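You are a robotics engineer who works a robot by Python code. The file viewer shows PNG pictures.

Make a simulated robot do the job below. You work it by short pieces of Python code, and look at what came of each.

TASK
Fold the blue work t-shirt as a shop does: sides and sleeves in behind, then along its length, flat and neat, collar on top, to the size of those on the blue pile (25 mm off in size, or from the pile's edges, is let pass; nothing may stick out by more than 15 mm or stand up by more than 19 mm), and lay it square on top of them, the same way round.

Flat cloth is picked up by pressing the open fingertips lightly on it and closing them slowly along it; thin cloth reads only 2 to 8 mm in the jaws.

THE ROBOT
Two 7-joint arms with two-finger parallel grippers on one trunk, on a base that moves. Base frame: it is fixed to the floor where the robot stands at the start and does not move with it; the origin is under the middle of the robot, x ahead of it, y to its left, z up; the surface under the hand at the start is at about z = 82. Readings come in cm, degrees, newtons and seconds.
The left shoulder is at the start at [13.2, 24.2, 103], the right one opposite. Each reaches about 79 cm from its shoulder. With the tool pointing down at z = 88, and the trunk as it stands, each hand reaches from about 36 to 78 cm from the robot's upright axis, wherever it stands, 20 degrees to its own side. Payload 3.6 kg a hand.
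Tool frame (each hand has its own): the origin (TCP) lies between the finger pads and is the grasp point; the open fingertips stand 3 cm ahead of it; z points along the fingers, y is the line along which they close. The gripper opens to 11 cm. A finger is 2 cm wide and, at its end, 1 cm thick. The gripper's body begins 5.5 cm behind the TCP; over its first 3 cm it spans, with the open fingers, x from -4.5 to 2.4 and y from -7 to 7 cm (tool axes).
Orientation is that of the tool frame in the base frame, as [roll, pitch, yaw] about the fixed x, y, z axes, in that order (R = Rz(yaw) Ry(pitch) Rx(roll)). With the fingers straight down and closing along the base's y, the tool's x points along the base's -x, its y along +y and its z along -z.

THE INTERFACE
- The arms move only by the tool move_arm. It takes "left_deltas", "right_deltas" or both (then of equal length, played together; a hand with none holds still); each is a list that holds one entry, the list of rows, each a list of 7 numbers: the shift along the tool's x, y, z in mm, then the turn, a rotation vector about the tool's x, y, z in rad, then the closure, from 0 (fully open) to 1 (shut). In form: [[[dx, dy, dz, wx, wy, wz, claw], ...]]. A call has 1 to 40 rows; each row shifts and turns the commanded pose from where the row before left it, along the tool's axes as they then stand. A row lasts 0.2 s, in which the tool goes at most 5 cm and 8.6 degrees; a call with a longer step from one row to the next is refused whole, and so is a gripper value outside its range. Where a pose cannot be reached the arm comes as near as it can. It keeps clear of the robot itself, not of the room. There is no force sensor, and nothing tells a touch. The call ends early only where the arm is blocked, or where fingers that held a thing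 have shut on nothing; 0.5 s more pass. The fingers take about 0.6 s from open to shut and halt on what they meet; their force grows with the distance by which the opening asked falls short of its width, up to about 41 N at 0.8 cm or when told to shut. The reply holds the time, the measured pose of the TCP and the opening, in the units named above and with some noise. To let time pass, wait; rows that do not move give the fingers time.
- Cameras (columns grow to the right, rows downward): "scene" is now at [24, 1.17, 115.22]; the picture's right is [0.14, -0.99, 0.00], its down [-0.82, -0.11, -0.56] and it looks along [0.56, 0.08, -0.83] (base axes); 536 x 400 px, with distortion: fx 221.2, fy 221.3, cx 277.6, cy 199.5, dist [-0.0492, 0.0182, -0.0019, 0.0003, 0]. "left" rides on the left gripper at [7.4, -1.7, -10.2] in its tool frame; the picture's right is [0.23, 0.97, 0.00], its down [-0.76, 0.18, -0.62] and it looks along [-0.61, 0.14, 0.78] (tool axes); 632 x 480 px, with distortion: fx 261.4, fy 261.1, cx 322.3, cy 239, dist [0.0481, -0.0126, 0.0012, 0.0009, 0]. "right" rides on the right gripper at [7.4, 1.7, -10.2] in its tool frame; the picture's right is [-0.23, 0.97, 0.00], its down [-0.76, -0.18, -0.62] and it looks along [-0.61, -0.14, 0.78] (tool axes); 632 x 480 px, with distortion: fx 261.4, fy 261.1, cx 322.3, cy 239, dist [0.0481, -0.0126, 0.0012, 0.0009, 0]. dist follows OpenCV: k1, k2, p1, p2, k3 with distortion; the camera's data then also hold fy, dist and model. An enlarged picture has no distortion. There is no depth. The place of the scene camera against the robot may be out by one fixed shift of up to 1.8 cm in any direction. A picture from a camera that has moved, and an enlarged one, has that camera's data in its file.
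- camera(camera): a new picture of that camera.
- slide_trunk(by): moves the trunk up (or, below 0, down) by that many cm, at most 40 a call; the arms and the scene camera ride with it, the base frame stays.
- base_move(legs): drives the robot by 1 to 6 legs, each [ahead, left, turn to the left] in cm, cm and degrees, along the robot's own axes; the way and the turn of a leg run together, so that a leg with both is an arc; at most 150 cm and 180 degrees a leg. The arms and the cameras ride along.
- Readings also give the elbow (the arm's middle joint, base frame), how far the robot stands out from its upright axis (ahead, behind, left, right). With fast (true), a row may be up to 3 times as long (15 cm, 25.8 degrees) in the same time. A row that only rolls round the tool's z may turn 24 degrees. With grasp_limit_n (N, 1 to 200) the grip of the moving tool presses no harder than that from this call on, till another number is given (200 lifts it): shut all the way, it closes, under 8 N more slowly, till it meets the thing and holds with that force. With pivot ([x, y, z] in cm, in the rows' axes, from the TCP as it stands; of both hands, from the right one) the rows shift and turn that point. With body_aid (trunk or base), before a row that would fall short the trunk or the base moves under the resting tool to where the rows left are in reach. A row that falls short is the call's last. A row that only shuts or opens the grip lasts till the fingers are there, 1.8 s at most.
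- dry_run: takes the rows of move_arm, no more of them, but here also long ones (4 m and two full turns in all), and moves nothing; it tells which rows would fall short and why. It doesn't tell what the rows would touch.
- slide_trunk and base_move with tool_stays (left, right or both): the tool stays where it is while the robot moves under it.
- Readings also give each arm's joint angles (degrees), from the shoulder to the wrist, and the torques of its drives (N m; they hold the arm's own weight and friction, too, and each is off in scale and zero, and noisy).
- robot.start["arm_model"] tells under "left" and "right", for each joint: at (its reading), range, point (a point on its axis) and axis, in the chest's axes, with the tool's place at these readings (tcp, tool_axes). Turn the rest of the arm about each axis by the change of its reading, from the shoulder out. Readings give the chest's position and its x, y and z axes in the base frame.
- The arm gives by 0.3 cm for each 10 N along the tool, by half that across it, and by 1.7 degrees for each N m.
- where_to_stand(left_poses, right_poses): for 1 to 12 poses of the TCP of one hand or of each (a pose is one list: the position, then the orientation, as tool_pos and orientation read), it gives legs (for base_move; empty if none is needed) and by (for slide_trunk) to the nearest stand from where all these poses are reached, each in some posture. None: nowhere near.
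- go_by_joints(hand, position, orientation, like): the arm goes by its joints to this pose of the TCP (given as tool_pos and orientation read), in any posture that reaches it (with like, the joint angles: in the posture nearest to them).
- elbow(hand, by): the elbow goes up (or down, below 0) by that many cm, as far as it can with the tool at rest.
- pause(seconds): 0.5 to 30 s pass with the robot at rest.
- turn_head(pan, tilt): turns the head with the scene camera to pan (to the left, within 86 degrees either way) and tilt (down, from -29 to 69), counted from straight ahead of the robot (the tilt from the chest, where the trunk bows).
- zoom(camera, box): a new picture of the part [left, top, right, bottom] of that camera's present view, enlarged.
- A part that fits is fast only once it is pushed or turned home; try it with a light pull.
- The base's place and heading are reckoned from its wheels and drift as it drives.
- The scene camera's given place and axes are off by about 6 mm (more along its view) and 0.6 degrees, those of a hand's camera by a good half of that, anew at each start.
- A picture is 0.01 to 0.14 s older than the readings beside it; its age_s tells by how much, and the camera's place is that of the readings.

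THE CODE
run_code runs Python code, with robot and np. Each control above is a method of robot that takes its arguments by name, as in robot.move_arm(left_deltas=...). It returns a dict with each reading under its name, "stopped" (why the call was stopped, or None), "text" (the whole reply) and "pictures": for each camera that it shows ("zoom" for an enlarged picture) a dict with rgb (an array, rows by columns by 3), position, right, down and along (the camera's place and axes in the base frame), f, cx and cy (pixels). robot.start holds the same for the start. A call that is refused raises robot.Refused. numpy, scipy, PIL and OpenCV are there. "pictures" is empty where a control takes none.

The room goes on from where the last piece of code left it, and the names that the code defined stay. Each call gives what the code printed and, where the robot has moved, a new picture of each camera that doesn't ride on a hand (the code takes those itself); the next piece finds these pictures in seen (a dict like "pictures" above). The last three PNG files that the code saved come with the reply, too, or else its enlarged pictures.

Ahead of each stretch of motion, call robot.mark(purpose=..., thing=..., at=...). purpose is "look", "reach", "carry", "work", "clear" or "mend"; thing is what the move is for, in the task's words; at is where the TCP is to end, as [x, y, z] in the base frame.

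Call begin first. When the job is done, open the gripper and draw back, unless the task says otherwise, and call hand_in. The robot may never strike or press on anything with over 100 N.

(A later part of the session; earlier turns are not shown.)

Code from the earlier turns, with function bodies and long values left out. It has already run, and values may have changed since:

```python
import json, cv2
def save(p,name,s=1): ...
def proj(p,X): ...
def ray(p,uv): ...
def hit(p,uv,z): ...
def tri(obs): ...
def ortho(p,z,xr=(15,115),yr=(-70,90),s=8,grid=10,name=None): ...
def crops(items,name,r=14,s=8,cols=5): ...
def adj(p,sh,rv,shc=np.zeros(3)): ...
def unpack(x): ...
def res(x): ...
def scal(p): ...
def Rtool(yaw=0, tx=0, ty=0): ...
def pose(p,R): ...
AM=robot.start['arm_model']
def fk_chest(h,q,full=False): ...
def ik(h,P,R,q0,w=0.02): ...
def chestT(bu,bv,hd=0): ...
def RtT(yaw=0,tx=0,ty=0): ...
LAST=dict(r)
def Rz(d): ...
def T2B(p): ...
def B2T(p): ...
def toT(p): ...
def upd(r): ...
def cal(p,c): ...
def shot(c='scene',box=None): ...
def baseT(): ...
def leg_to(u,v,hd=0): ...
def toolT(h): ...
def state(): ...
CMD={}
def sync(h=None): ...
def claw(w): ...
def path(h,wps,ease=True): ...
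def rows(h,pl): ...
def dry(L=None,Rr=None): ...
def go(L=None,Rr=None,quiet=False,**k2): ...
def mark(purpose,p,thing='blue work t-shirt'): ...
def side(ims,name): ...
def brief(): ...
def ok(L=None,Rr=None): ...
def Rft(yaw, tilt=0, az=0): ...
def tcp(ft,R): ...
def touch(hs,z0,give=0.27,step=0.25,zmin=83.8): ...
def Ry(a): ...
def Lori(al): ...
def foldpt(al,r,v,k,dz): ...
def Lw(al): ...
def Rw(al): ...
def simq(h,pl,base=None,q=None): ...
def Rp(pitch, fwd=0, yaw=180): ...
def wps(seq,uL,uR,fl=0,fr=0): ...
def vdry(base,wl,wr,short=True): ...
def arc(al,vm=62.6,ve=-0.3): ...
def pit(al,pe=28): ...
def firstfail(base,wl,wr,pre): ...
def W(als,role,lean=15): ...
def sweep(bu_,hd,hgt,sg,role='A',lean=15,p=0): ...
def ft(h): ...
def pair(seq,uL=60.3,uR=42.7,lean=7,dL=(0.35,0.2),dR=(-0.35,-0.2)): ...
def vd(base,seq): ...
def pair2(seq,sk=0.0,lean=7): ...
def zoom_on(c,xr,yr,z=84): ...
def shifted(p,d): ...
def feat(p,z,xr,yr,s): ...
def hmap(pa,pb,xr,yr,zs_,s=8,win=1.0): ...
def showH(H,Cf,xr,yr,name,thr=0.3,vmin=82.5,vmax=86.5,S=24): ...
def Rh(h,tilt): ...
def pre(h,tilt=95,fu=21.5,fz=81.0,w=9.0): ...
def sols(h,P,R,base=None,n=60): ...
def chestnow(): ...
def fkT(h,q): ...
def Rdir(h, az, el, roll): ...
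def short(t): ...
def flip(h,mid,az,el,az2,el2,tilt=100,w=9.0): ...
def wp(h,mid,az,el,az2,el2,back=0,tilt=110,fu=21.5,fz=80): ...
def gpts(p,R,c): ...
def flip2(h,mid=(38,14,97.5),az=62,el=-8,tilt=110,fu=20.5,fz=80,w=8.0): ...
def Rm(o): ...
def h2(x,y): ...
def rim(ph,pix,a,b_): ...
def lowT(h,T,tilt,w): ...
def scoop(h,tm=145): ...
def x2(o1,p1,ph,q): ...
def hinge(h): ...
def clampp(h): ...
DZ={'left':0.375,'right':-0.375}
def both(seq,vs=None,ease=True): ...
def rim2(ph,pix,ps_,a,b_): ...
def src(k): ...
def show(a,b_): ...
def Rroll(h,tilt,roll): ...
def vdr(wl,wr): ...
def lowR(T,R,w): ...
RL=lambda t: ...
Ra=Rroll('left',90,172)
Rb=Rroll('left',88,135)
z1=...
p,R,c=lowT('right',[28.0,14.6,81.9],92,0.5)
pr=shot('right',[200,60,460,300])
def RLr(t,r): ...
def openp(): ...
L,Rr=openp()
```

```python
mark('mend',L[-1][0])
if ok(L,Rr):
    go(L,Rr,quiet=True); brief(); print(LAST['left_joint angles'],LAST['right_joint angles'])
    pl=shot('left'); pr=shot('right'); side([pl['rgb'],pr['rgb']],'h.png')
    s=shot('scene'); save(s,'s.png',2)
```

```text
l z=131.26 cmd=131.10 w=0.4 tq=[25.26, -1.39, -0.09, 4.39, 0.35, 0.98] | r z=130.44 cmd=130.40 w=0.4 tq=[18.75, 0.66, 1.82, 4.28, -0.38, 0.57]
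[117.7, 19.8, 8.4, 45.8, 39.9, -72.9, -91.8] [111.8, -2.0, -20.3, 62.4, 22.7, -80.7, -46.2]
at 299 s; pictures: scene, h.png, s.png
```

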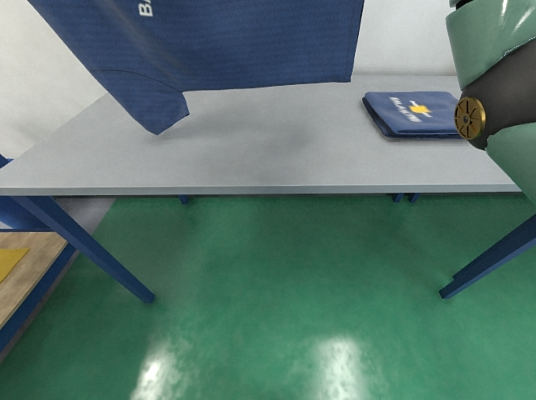

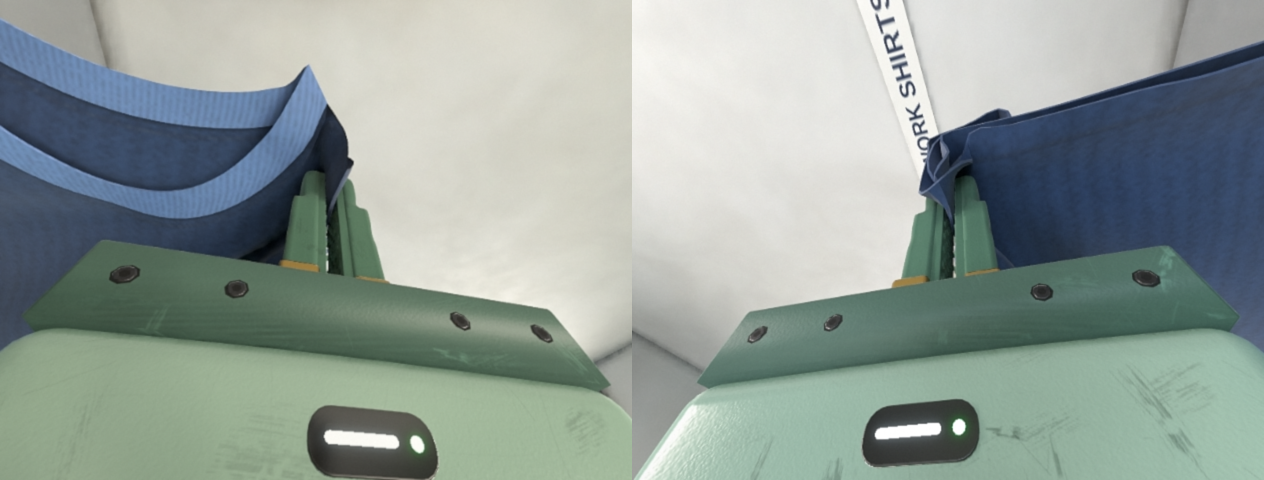

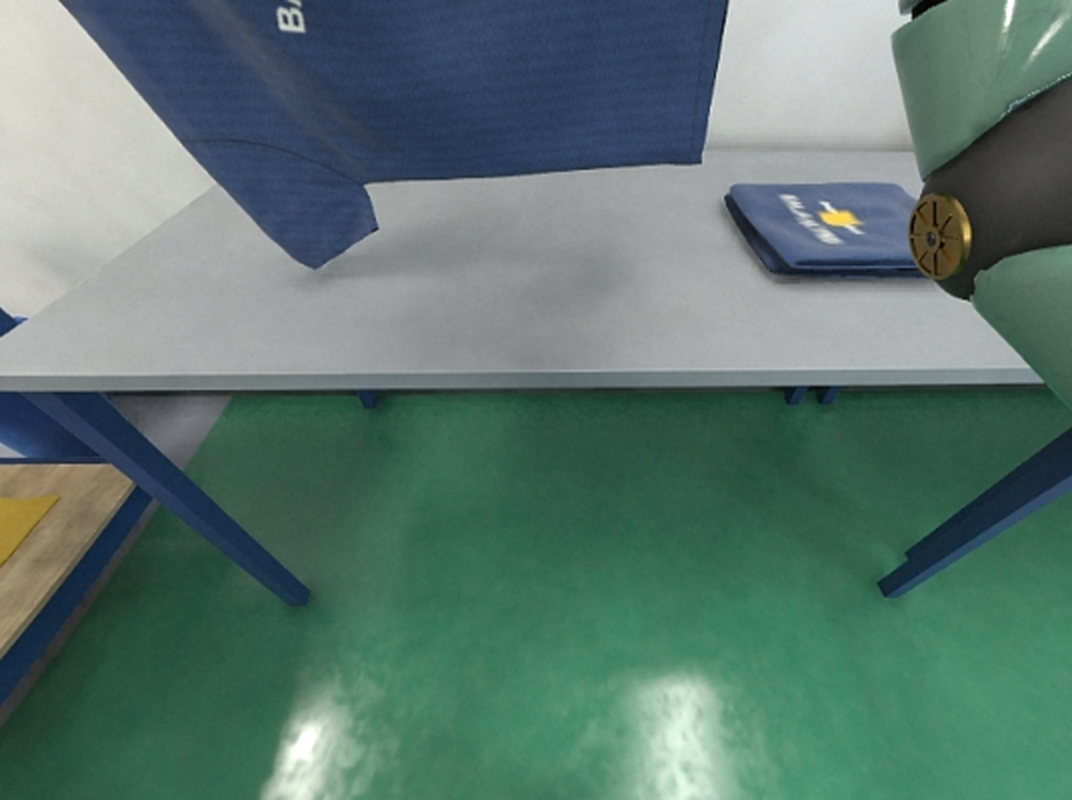

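```python
def hitu(p,uv,u): d=ray(p,uv); o=p['position']; return o+d*(u-o[0])/d[0]
for u in (49,51,53):
    print(u,[hitu(s,h2(*q),u) for q in [(702,163),(366,184),(377,229),(314,268),(187,141)]])
print('tip',[hitu(pl,np.array([308,65.]),u) for u in (51,52,53)],'hem',[hitu(pr,np.array([1003-632,110.]),u) for u in (51,52,53)],hitu(pr,np.array([918-632,192.]),47.8))
print(ft('left'),ft('right'))
def vseq(base,seq,vl,vr):
    bu,bv,bh=baseT(); Q=Rz(bh-base[2])
    def cv(p,R): return (np.array([bu,bv,0])+Q@(np.array(p)-np.array([base[0],base[1],0])),Q@R)
    return vdr([cv([u,vl,z],Rh('left',t)) for u,z,t in seq],[cv([u,vr,z],Rh('right',t)) for u,z,t in seq])
for top in (92,94,96):
    print(top,vseq((8.5,35,0),[(top,130.5,90),(84,118,88),(74,107,85),(70,103.5,82)],65,5))
for bu_ in (-10,-12,-14):
    print(bu_,vseq((bu_,35,0),[(74,107,85),(60,96,75),(48,87,66),(43.5,83.6,63),(38,86,63)],65,5))
```

```text
49 [array([49.  ,  1.93, 97.82]), array([49.  , 41.55, 95.43]), array([49.  , 41.79, 89.83]), array([49.  , 52.13, 84.35]), array([ 49.  ,  60.54, 100.28])]
51 [array([51.  ,  1.3 , 97.18]), array([51.  , 42.37, 94.7 ]), array([51.  , 42.62, 88.9 ]), array([51.  , 53.35, 83.22]), array([51.  , 62.06, 99.72])]
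53 [array([53.  ,  0.68, 96.54]), array([53.  , 43.2 , 93.97]), array([53.  , 43.45, 87.96]), array([53.  , 54.56, 82.08]), array([53.  , 63.58, 99.17])]
tip [array([ 51.  ,  70.38, 129.19]), array([ 52.  ,  70.28, 129.13]), array([ 53.  ,  70.18, 129.08])] hem [array([ 51.  ,   2.33, 126.95]), array([ 52.  ,   2.58, 126.8 ]), array([ 53.  ,   2.84, 126.65])] [ 47.8    4.09 131.74]
[ 50.   64.5 131. ] [ 50.    6.  130.3]
92 every row is in reach
94 every row is in reach
96 every row is in reach
-10 left hand would fall short: row 4.. (row 4: joint 4 at its end (1 is at the shoulder); short by 1.6 cm and 1.0 degrees) | right hand would fall short: row 4.. (row 4: joint 4 at its end (1 is at the shoulder); short by 1.9 cm and 1.0 degrees)
-12 left hand would fall short: row 5 (row 5: joint 4 at its end (1 is at the shoulder); short by 5.0 cm and 0.0 degrees) | right hand would fall short: row 5 (row 5: joint 4 at its end (1 is at the shoulder); short by 5.2 cm and 0.0 degrees)
-14 left hand would fall short: row 5 (row 5: joint 4 at its end (1 is at the shoulder); short by 3.1 cm and 0.0 degrees) | right hand would fall short: row 5 (row 5: joint 4 at its end (1 is at the shoulder); short by 3.3 cm and 0.0 degrees)
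at 300 s; pictures: scene
```

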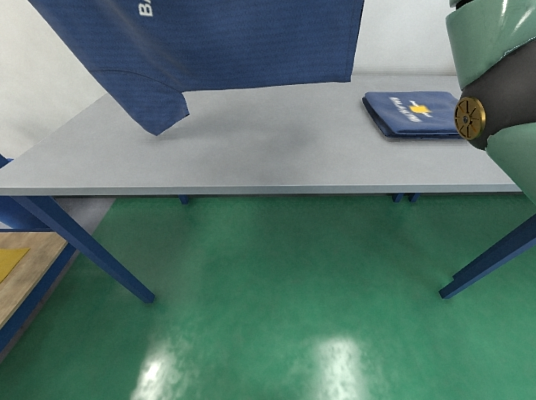

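```python
print(vseq((8.0,34,0),[(94,130.5,90),(84,118,88),(73,106.5,85)],73.8,13.5))
print(vseq((-17,43,0),[(73,106.5,85),(60,96,75),(48,87,66),(44,83.6,63),(38.5,86,63)],73.8,13.5))
mark('mend',[91,73.8,131])
r=upd(robot.base_move(legs=[leg_to(8.0,34,0)])); sync()
for h in CMD: CMD[h]=(CMD[h][0],CMD[h][1],1.0)
print(baseT(),ft('left'),ft('right'),r['stopped'])
s=shot('scene'); save(s,'s.png',2)
```

```text
every row is in reach
every row is in reach
(np.float64(7.814294770616719), np.float64(33.965818071083056), np.float64(0.6000000000000032)) [ 88.01  80.14 131.24] [ 88.53  21.59 130.38] None
at 308 s; pictures: scene, s.png
```

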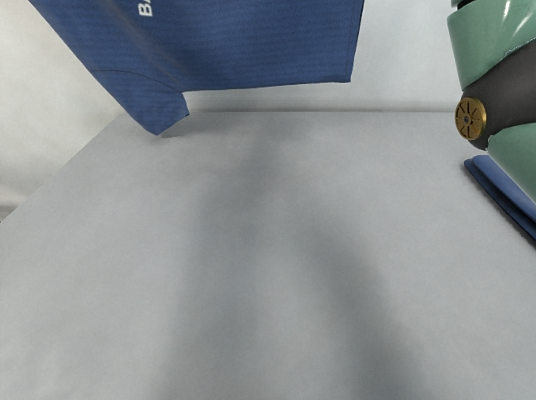

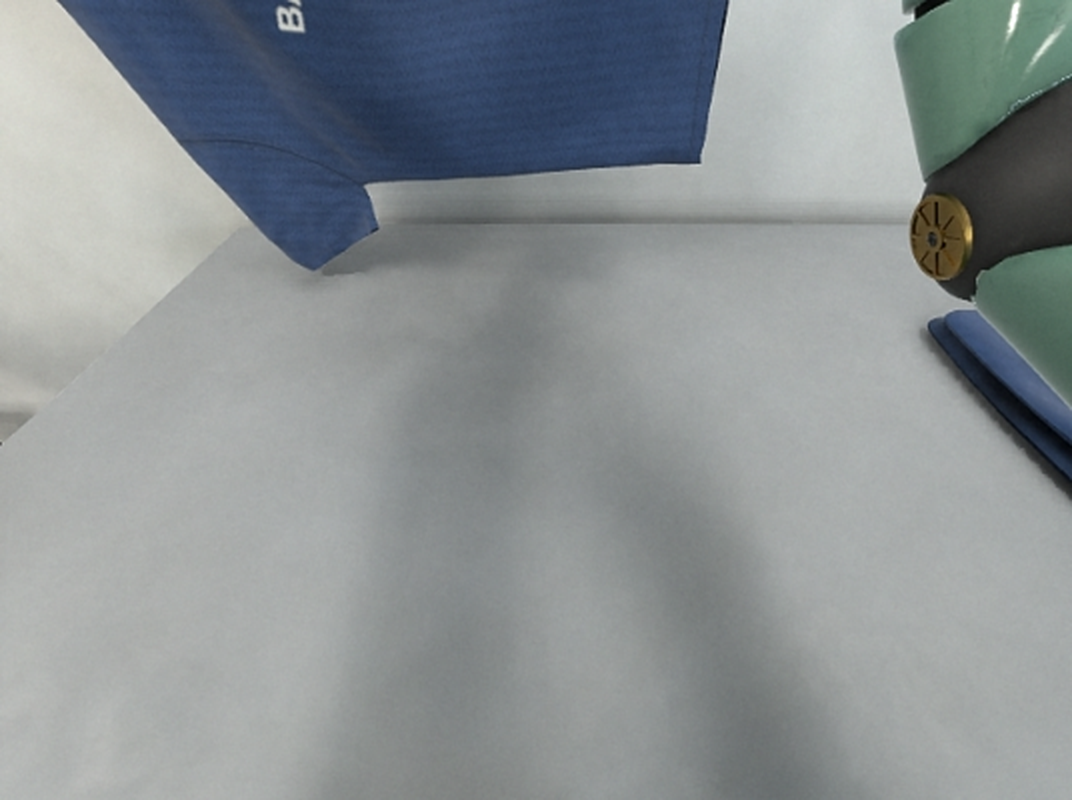

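```python
VH={'left':73.8,'right':13.5}
L,Rr=both([(7,94.5,130.7,90),(4,91.5,127,90),(5,82.5,118,88),(6,72.5,107.5,85)])
dry(L,Rr)
mark('mend',[41.3,73.8,85])
if ok(L,Rr):
    go(L,Rr,quiet=True); brief()
    pl=shot('left'); pr=shot('right'); side([pl['rgb'],pr['rgb']],'h.png')
    s=shot('scene'); save(s,'s.png',2)
```

```text
left_deltas 22 max step 28.3 0.5
right_deltas 22 max step 28.3 0.5
every row is in reach
STOPPED stopped in row 21 (right hand): the arm was blocked; the commanded pose is now the measured one
l z=113.70 cmd=113.70 w=0.4 tq=[21.05, 4.49, 0.19, 2.79, 0.1, 1.03] | r z=113.21 cmd=113.21 w=0.4 tq=[15.18, 1.37, 2.82, 2.62, -0.51, 0.6]
at 316 s; pictures: scene, h.png, s.png
```

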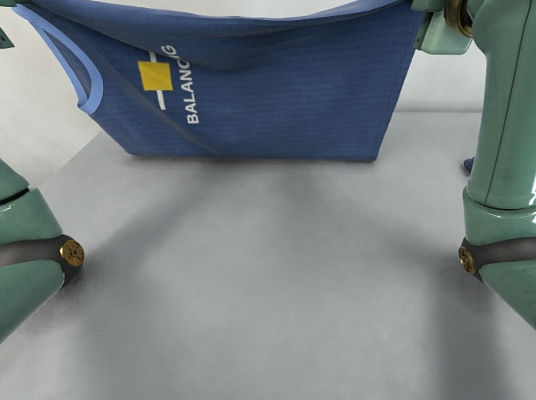

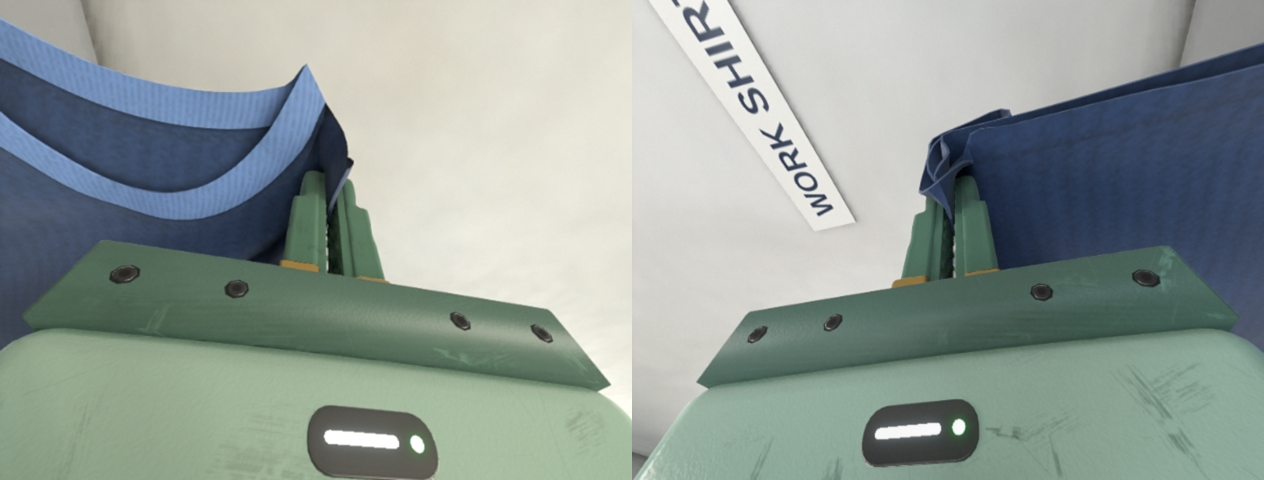

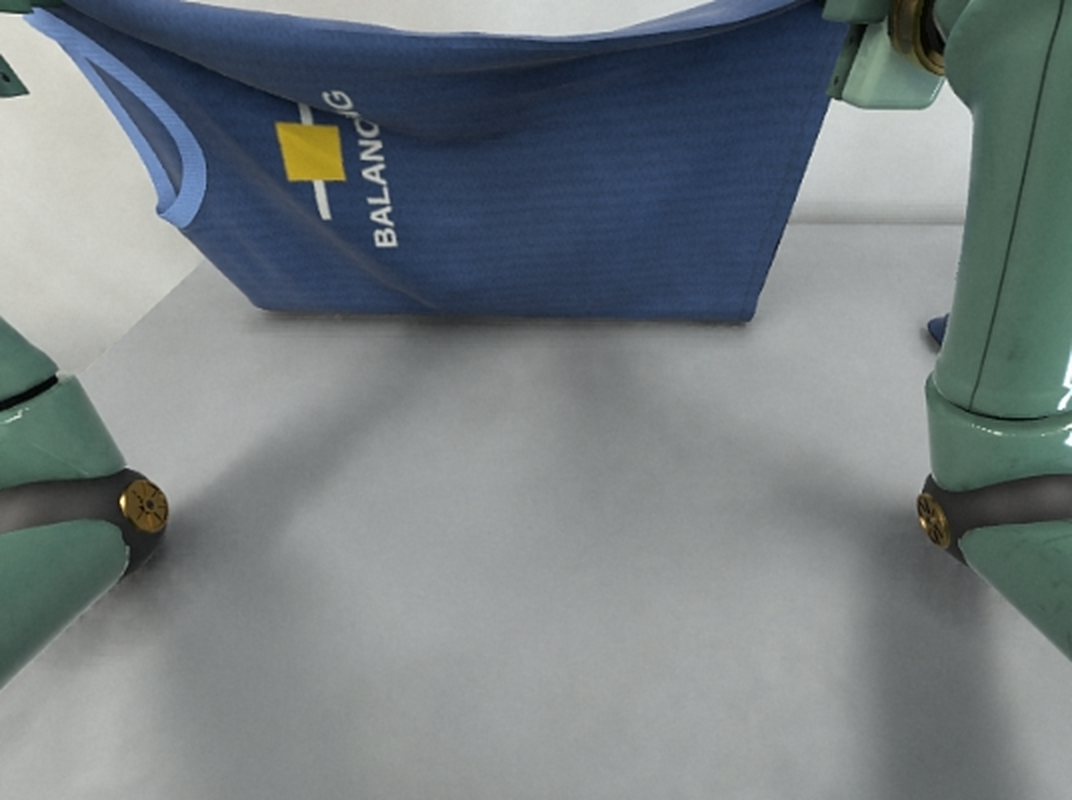

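```python
print(LAST['text']); state()
print(B2T(LAST['left_elbow']),B2T(LAST['right_elbow']))
print(CMD['left'][2],CMD['right'][2],ft('left'),ft('right'))
for h,pp in (('left',L),('right',Rr)):
    o=simq(h,pp[16:]); print(h,[np.round(k[2],1).tolist() for k in o])
```

```text
t: 314.9
left_tool_pos: [91.56, 51.34, 113.7]
left_orientation: [92.8, -0.3, 74.7]
left_gripper_width: 0.4
left_joint angles: [72.5, 15.0, 16.5, 109.3, 51.2, -96.4, -71.3]
left_joint torques: [21.05, 4.49, 0.19, 2.79, 0.1, 1.03, 0.01]
left_elbow: [63.09, 52.8, 87.8]
right_tool_pos: [75.69, -6.74, 113.21]
right_orientation: [-92.8, 0.0, -105.3]
right_gripper_width: 0.4
right_joint angles: [74.4, 15.8, -17.4, 117.4, 34.5, -100.1, -36.6]
right_joint torques: [15.18, 1.37, 2.82, 2.62, -0.51, 0.6, 0.02]
right_elbow: [47.08, -10.09, 88.41]
left joints allow a turn about the tool's z of: [140.0, -290.0]
right joints allow a turn about the tool's z of: [250.0, -220.0]
trunk travel left (down, up): [-14.9, 61.4]
robot x, y, heading: [16.49, 30.7, -14.7]
stands out: [70.0, 31.0, 49.0, 38.0]
chest position: [27.83, 28.03, 103.58]
chest axes: [[0.9172, -0.2442, -0.3147], [0.2572, 0.9664, -0.0001], [0.3041, -0.0809, 0.9492]]
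head pan, tilt: [0.1, 46.0]
stopped in row 21 (right hand): the arm was blocked; the commanded pose is now the measured one
left [ 74.77  73.68 113.7 ] z [ 1.    0.   -0.05] x [-0.    1.    0.01] w 0.4 q [72.5, 15.0, 16.5, 109.3, 51.2, -96.4, -71.3] tq [21.05, 4.49, 0.19, 2.79]
right [ 74.79  13.47 113.21] z [ 1.    0.   -0.05] x [ 0. -1. -0.] w 0.4 q [74.4, 15.8, -17.4, 117.4, 34.5, -100.1, -36.6] tq [15.18, 1.37, 2.82, 2.62]
base [ 7.8  33.96  0.6 ] chest [ 19.45  34.38 103.58] [0.9172, -0.2442, -0.3147] trunk [-14.9, 61.4] stopped stopped in row 21 (right hand): the arm was blocked; the commanded pose is now the measured one t 314.9
[46.92 67.58 87.8 ] [48.07  2.69 88.41]
1.0 1.0 [ 77.76  73.68 113.55] [ 77.78  13.47 113.06]
left [[48.7, 67.7, 91.1], [47.8, 67.7, 89.3], [46.8, 67.7, 87.5], [45.7, 67.6, 85.8], [44.5, 67.6, 84.1], [43.1, 67.5, 82.5]]
right [[49.7, 3.2, 91.4], [48.8, 2.9, 89.6], [47.9, 2.7, 87.9], [46.8, 2.5, 86.3], [45.6, 2.3, 84.7], [44.3, 2.1, 83.2]]
at 316 s; pictures: none, as the robot has not moved
```

```python
def segclear(a,b_):
    P=a+np.linspace(0,1,12)[:,None]*(b_-a)
    du=np.maximum(np.maximum(30.7-P[:,0],P[:,0]-106),0); dv=np.maximum(P[:,1]-86,0); dz=np.maximum(np.maximum(P[:,2]-82,79.3-P[:,2]),0)
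    d=np.sqrt(du**2+dv**2+dz**2)
    du=np.maximum(np.maximum(49-P[:,0],P[:,0]-79),0); dv=np.maximum(np.maximum(P[:,1]+11,-48-P[:,1]),0); dz=np.maximum(P[:,2]-87.5,0)
    return min(d.min(),np.sqrt(du**2+dv**2+dz**2).min())
def armclear(h,pp,base=None,q=None):
    if base is None: A_,b0=chestnow()
    else: A_,b0=chestT(*base)
    sh=A_@np.array(AM[h]['point'][1])+b0
    o=simq(h,pp,base,q)
    return [min(segclear(sh,k[2]),segclear(k[2],k[3])) for k in o],o
def ok(L=None,Rr=None,lim=9.0):
    kw={}
    if L: kw['left_deltas']=[rows('left',L)]
    if Rr: kw['right_deltas']=[rows('right',Rr)]
    good=True
    for k,v in kw.items():
        a=np.array(v[0]); s1=np.linalg.norm(a[:,:3],axis=1).max(); s2=np.degrees(np.linalg.norm(a[:,3:6],axis=1).max())
        if s1>50 or s2>8.6 or len(a)>40: print(k,'step too big',s1,s2,len(a)); good=False
    t=robot.dry_run(**kw)['text']
    if 'every row is in reach' not in t: print(t); good=False
    for h,pp in (('left',L),('right',Rr)):
        if pp:
            c,o=armclear(h,pp); print(h,'arm axis clearance %.1f'%min(c),'end elbow',o[-1][2])
            if min(c)<lim: good=False; print('  TOO NEAR',np.round(c,1))
    return good
mark('mend',CMD['left'][0])
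for h in ('left','right'):
    r=upd(robot.elbow(hand=h,by=14)); print(h,r['stopped'],B2T(LAST[h+'_elbow']),LAST[h+'_joint angles'])
sync()
for h in CMD: CMD[h]=(CMD[h][0],CMD[h][1],1.0)
print(ft('left'),ft('right'))
```

```text
left None [ 33.78  87.2  101.49] [93.5, 69.8, -49.5, 109.3, 51.4, -55.3, -26.5]
right None [ 44.64 -10.82 102.9 ] [104.5, 47.2, -63.4, 117.3, 44.7, -88.4, 1.9]
[ 77.73  73.62 113.56] [ 77.75  13.45 113.1 ]
at 320 s; pictures: scene
```

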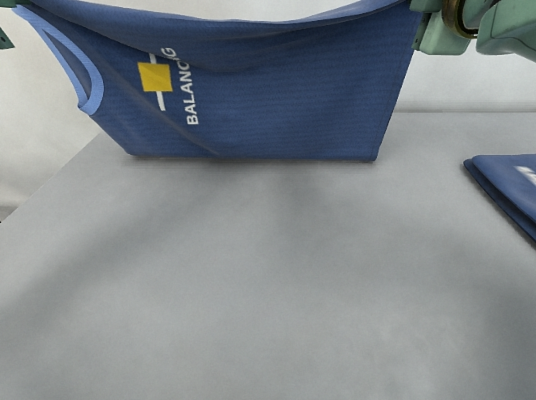

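```python
def elb(): print('elbows',B2T(LAST['left_elbow']),B2T(LAST['right_elbow']),LAST['left_joint angles'],LAST['right_joint angles'])
def resync():
    c={h:CMD[h][2] for h in CMD}; sync()
    for h in CMD: CMD[h]=(CMD[h][0],CMD[h][1],c[h])
L,Rr=both([(5,72.0,107.3,84)])
if ok(L,Rr):
    go(L,Rr,quiet=True); elb()
    if min(B2T(LAST['left_elbow'])[2],B2T(LAST['right_elbow'])[2])>94:
        r=upd(robot.base_move(legs=[leg_to(-17,43,0)],tool_stays='both')); resync(); print(r['stopped'],baseT(),ft('left'),ft('right')); elb()
    s=shot('scene'); save(s,'s.png',2)
```

```text
left arm axis clearance 19.6 end elbow [ 26.91  89.33 102.38]
right arm axis clearance 14.7 end elbow [ 42.26 -12.98 100.55]
elbows [ 26.9   89.35 102.32] [ 42.23 -13.03 100.3 ] [83.4, 83.3, -49.4, 123.5, 44.9, -51.8, -14.7] [97.1, 53.0, -63.7, 132.5, 45.6, -97.7, 11.3]
None (np.float64(-16.24999225742194), np.float64(43.48322264544944), np.float64(0.1000000000000032)) [ 72.35  74.42 107.63] [ 72.6   14.12 106.86]
elbows [ 24.19  82.51 100.6 ] [ 24.22   3.93 102.98] [99.9, 32.6, -56.8, 61.9, 37.0, -41.4, -39.9] [106.5, 34.6, -72.8, 62.2, 36.4, -37.4, -28.1]
at 329 s; pictures: scene, s.png
```

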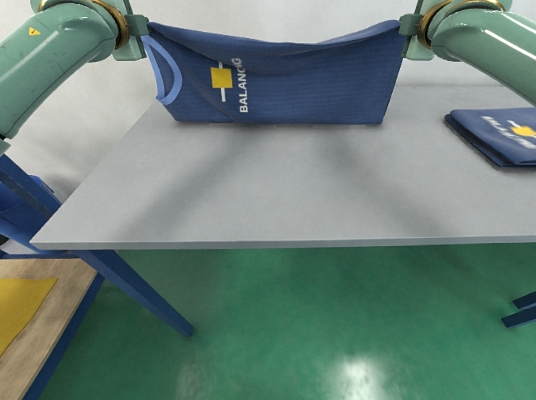

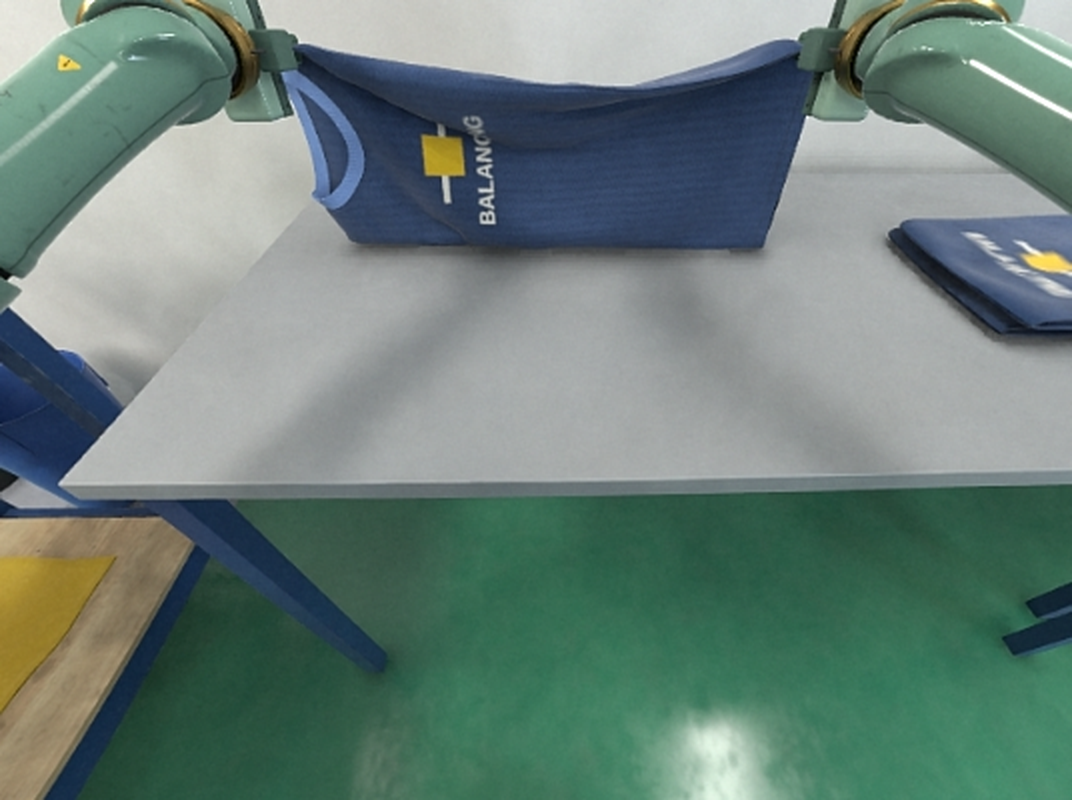

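```python
def edgefit(p,ur=(26,36),vr=(-20,80)):
    im=ortho(p,82,ur,vr,10,0).astype(float); g=im[...,1]-0.5*(im[...,0]+im[...,2]); br=im.mean(-1)
    pts=[]
    for j in range(5,im.shape[1]-5,10):
        col=cv2.GaussianBlur(br[:,j-4:j+5].mean(1)[:,None],(1,5),1)[:,0]
        if col.min()<5: continue
        d=-np.diff(col); k=np.argmax(d[10:70])+10
        pts.append((vr[1]-(j+.5)/10,ur[1]-(k+1)/10))
    pts=np.array(pts); m=np.ones(len(pts),bool)
    for it in range(5):
        c=np.polyfit(pts[m,0],pts[m,1],1); e=np.abs(np.polyval(c,pts[:,0])-pts[:,1]); m=e<max(0.15,np.percentile(e,60))
    return c,np.degrees(np.arctan(c[0])),m.sum()
print(edgefit(s))
for q in [(62,485),(300,484),(600,481),(1060,472)]: print(hit(s,h2(*q),82))
print('hem bottom',hit(s,h2(766,247),82.5),'shoulder bottom',hit(s,h2(353,243),82.5))
pl=shot('left'); pr=shot('right'); side([pl['rgb'],pr['rgb']],'h.png')
print('tip',hitu(pl,np.array([306,65.]),ft('left')[0]+2),'hem',hitu(pr,np.array([1007-632,111.]),ft('right')[0]+2))
ortho(s,82.3,(22,110),(-50,90),9,5,name='o.png');
```

```text
(array([ 0.  , 29.51]), np.float64(0.24840432998899933), np.int64(48))
[29.39 87.7  82.  ]
[29.81 66.04 82.  ]
[30.36 39.27 82.  ]
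[31.07 -3.73 82.  ]
hem bottom [73.05 10.26 82.5 ] shoulder bottom [73.87 75.25 82.5 ]
tip [ 74.35  80.23 105.36] hem [ 74.6   10.9  102.93]
at 329 s; pictures: h.png, o.png
```

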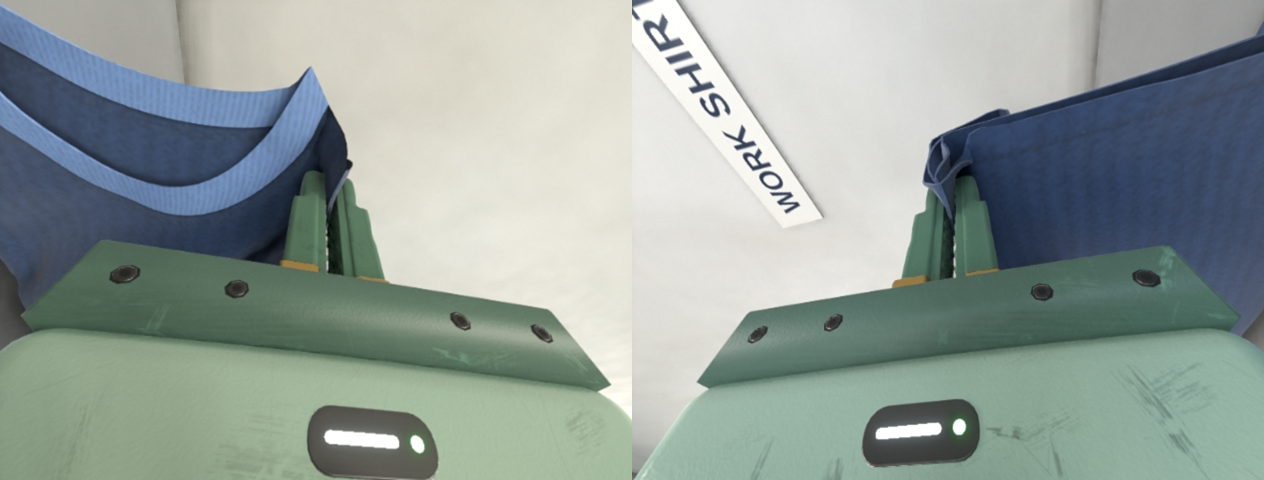

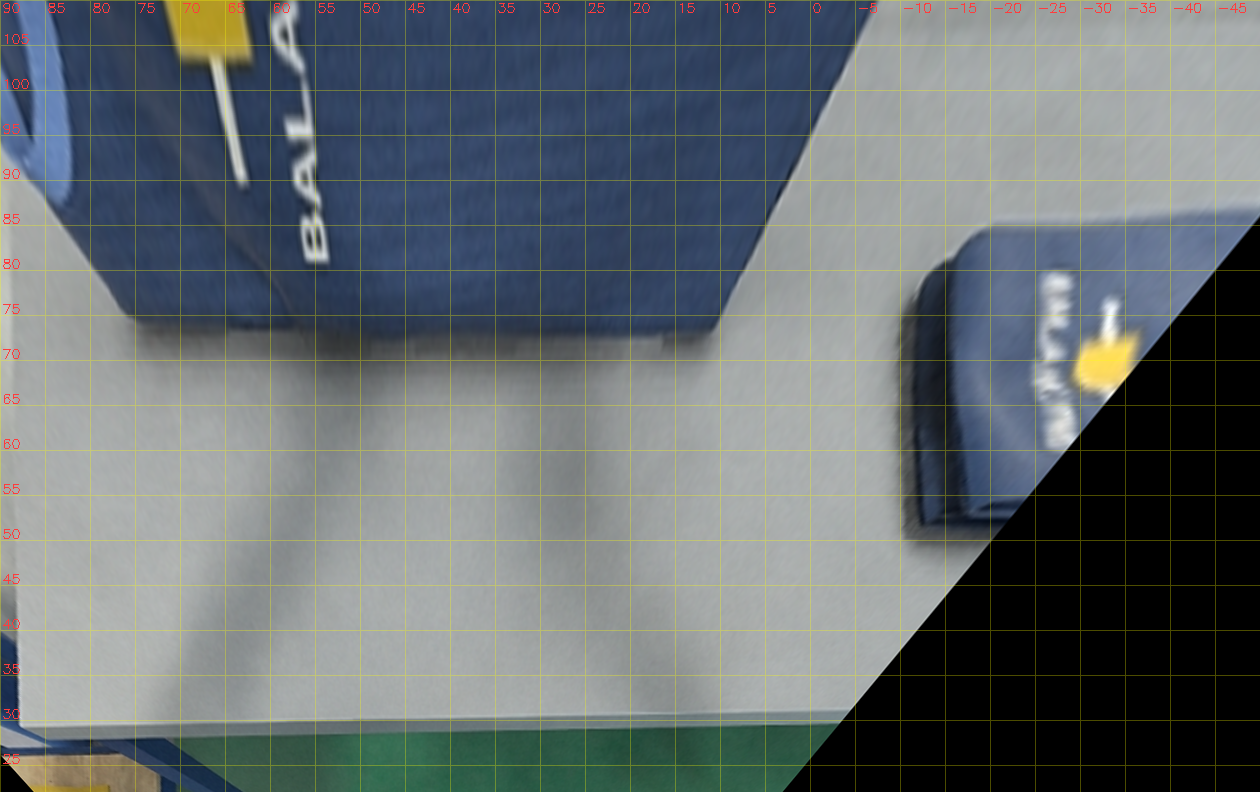

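```python
def both2(seq,sk=0.55):
    out=[]
    for h,sg in (('left',-1),('right',1)):
        out.append(path(h,[(n,tcp([u+sg*sk,VH[h],z+DZ[h]],Rh(h,t)),Rh(h,t),None) for n,u,z,t in seq]))
    return out
VH={'left':74.6,'right':13.9}; DZ={'left':0.25,'right':-0.35}
L,Rr=both2([(7,59.5,96.5,70),(6,49,88,56),(5,43.9,84.0,50)])
print('lowest gripper point',min(gpts(*a)[:,2].min() for a in L),min(gpts(*a)[:,2].min() for a in Rr))
if ok(L,Rr):
    go(L,Rr,quiet=True); brief(); elb()
    pl=shot('left'); pr=shot('right'); side([pl['rgb'],pr['rgb']],'h.png')
    s=shot('scene',[60,60,480,260]); save(s,'s.png',2); ortho(s,82.4,(30,102),(0,90),13,5,name='o.png')
```

```text
lowest gripper point 83.48395555688103 82.88395555688103
left arm axis clearance 16.9 end elbow [ 7.57 96.44 96.9 ]
right arm axis clearance 16.1 end elbow [ 9.83 -8.93 98.93]
l z=86.23 cmd=86.18 w=0.38 tq=[13.95, 6.32, 6.37, 1.17, -0.24, 0.18] | r z=85.57 cmd=85.58 w=0.4 tq=[10.25, 3.16, 6.62, 1.11, -0.47, 0.06]
elbows [ 7.53 96.4  96.61] [ 9.72 -8.94 98.7 ] [70.6, 71.0, -57.0, 129.7, 59.2, -79.7, -5.7] [87.0, 69.7, -76.7, 128.1, 56.2, -77.0, 0.5]
at 334 s; pictures: scene, h.png, s.png, o.png
```

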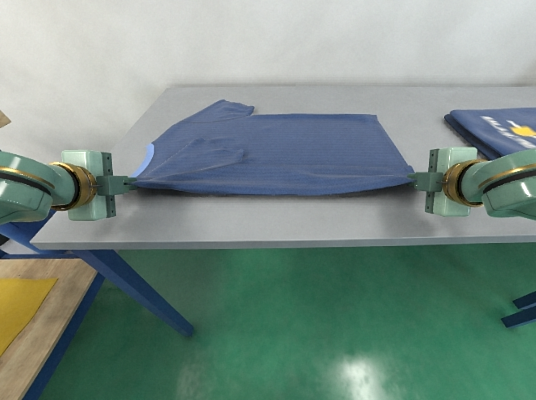

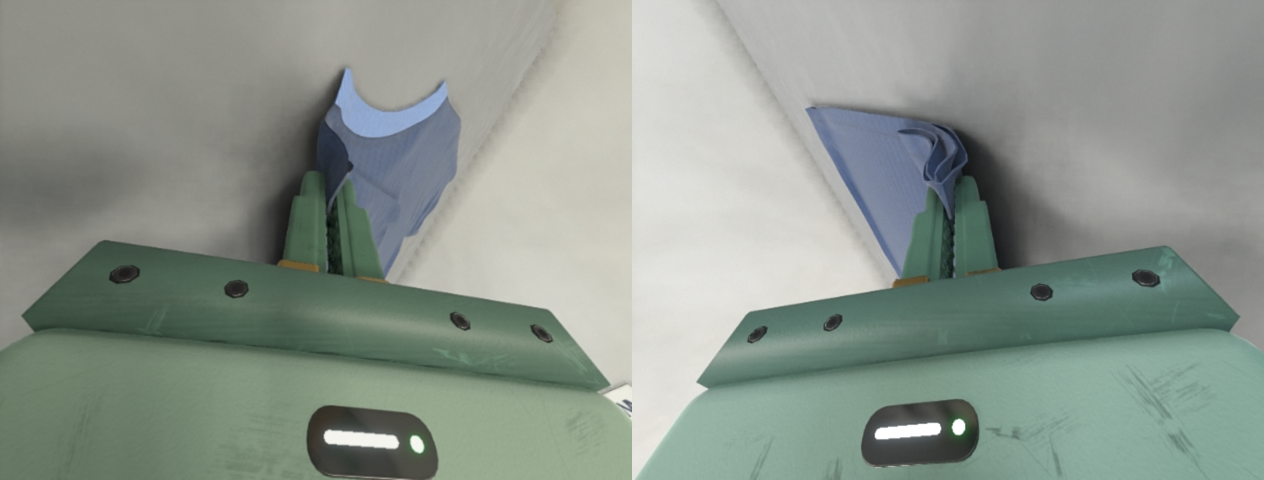

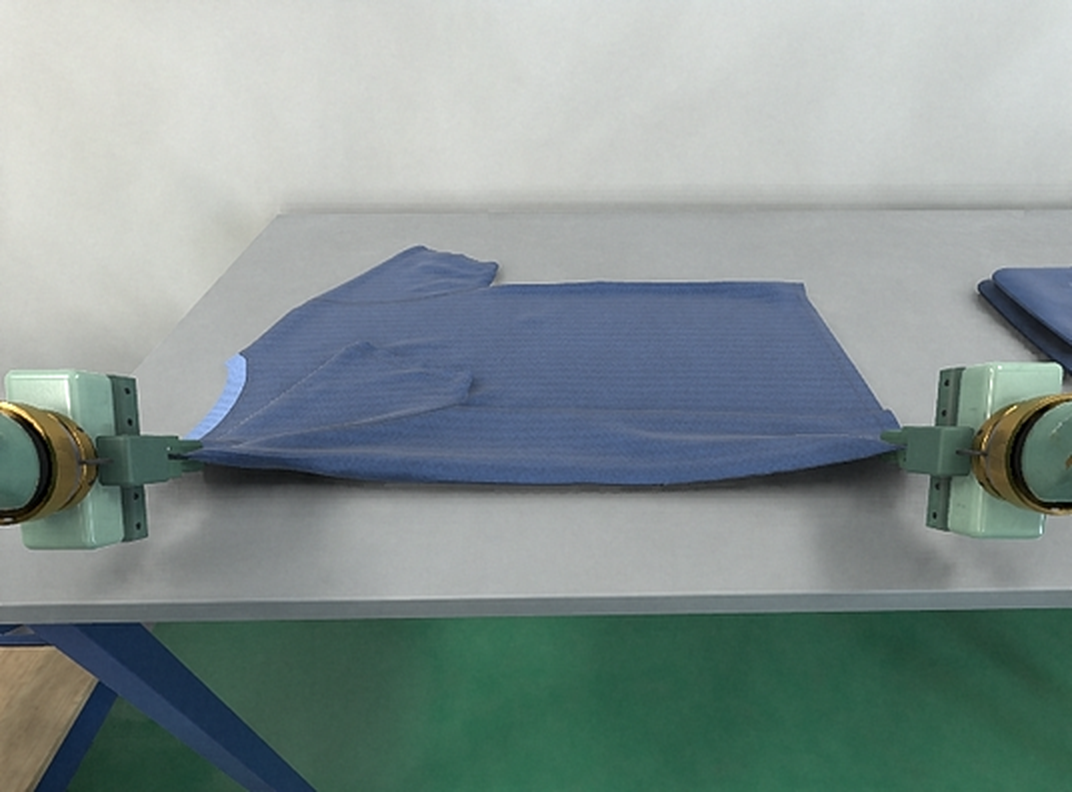

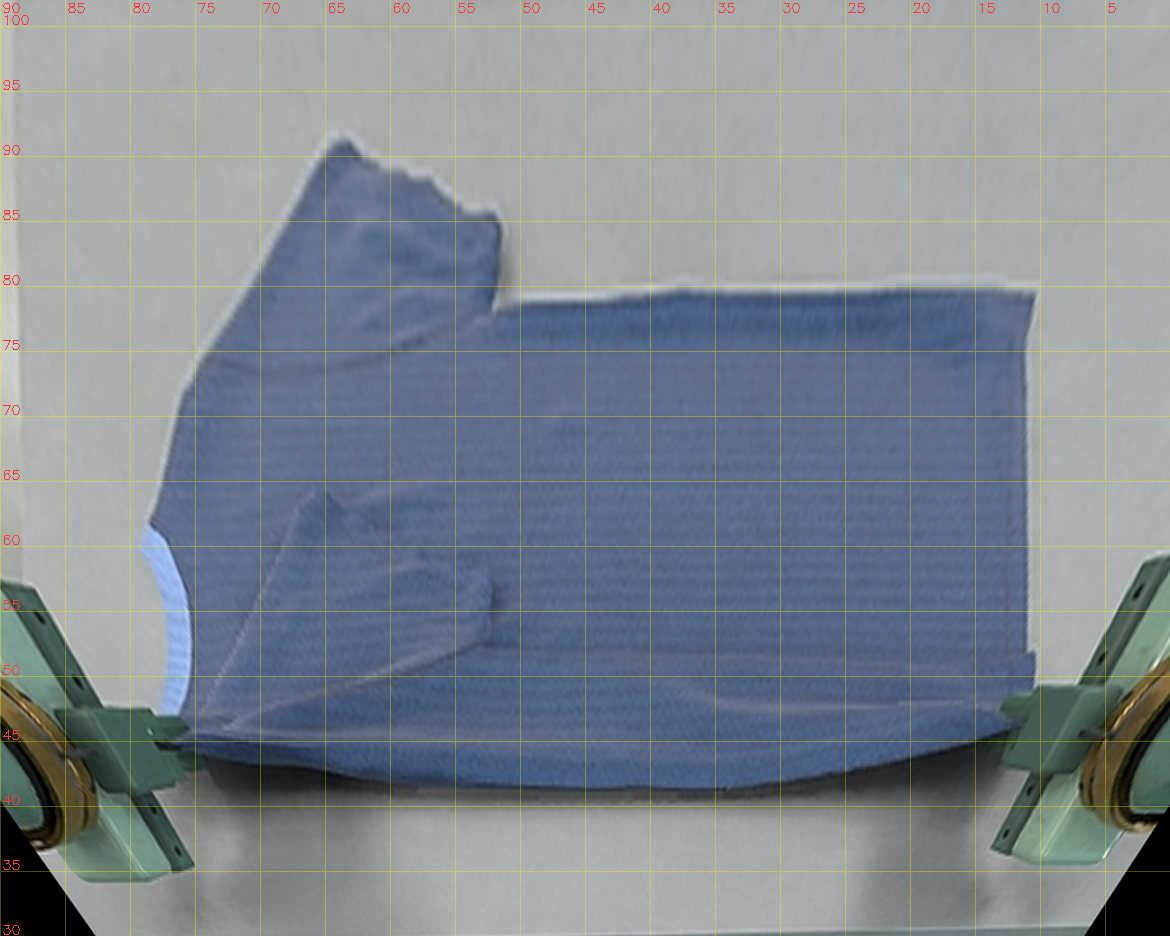

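```python
def rel(h,sg):
    p,R,c=CMD[h]; f=ft(h); up=R[:,1]*np.sign(R[2,1]); T=f-0.2*up
    R2=Rh(h,44); R3=Rh(h,25)
    return path(h,[(3,*lowR(T+[-0.6,0,-0.25],R,2.2)),(5,*lowR(T+[-5.2,0,-0.35],R2,2.4)),(3,*lowR(T+[-5.2,0,3.5],Rh(h,38),2.6)),(7,tcp([f[0]+4,f[1]-sg*4,95],R3),R3,claw(3))])
L=rel('left',1); Rr=rel('right',-1)
print('lowest gripper point',min(gpts(*a)[:,2].min() for a in L),min(gpts(*a)[:,2].min() for a in Rr))
mark('clear',L[-1][0])
if ok(L,Rr):
    go(L,Rr,quiet=True); brief(); elb()
    pl=shot('left'); pr=shot('right'); side([pl['rgb'],pr['rgb']],'h.png')
    s=shot('scene',[60,60,480,260]); save(s,'s.png',2); ortho(s,82.4,(30,102),(0,90),13,5,name='o.png')
```

```text
lowest gripper point 83.03916126355088 82.43916126355089
left arm axis clearance 17.1 end elbow [ 19.68  89.01 102.24]
right arm axis clearance 16.3 end elbow [ 19.98  -1.67 105.6 ]
l z=97.71 cmd=97.72 w=3.09 tq=[19.71, 1.33, 6.65, 0.8, -0.17, 0.29] | r z=97.71 cmd=97.72 w=3.09 tq=[14.17, 1.07, 6.86, 0.02, -0.32, 0.22]
elbows [ 19.46  89.18 102.71] [ 19.86  -1.74 105.81] [103.9, 48.1, -61.8, 100.2, 113.9, -121.8, -2.4] [113.0, 47.6, -74.8, 97.7, 113.2, -111.9, -5.1]
at 338 s; pictures: scene, h.png, s.png, o.png
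```

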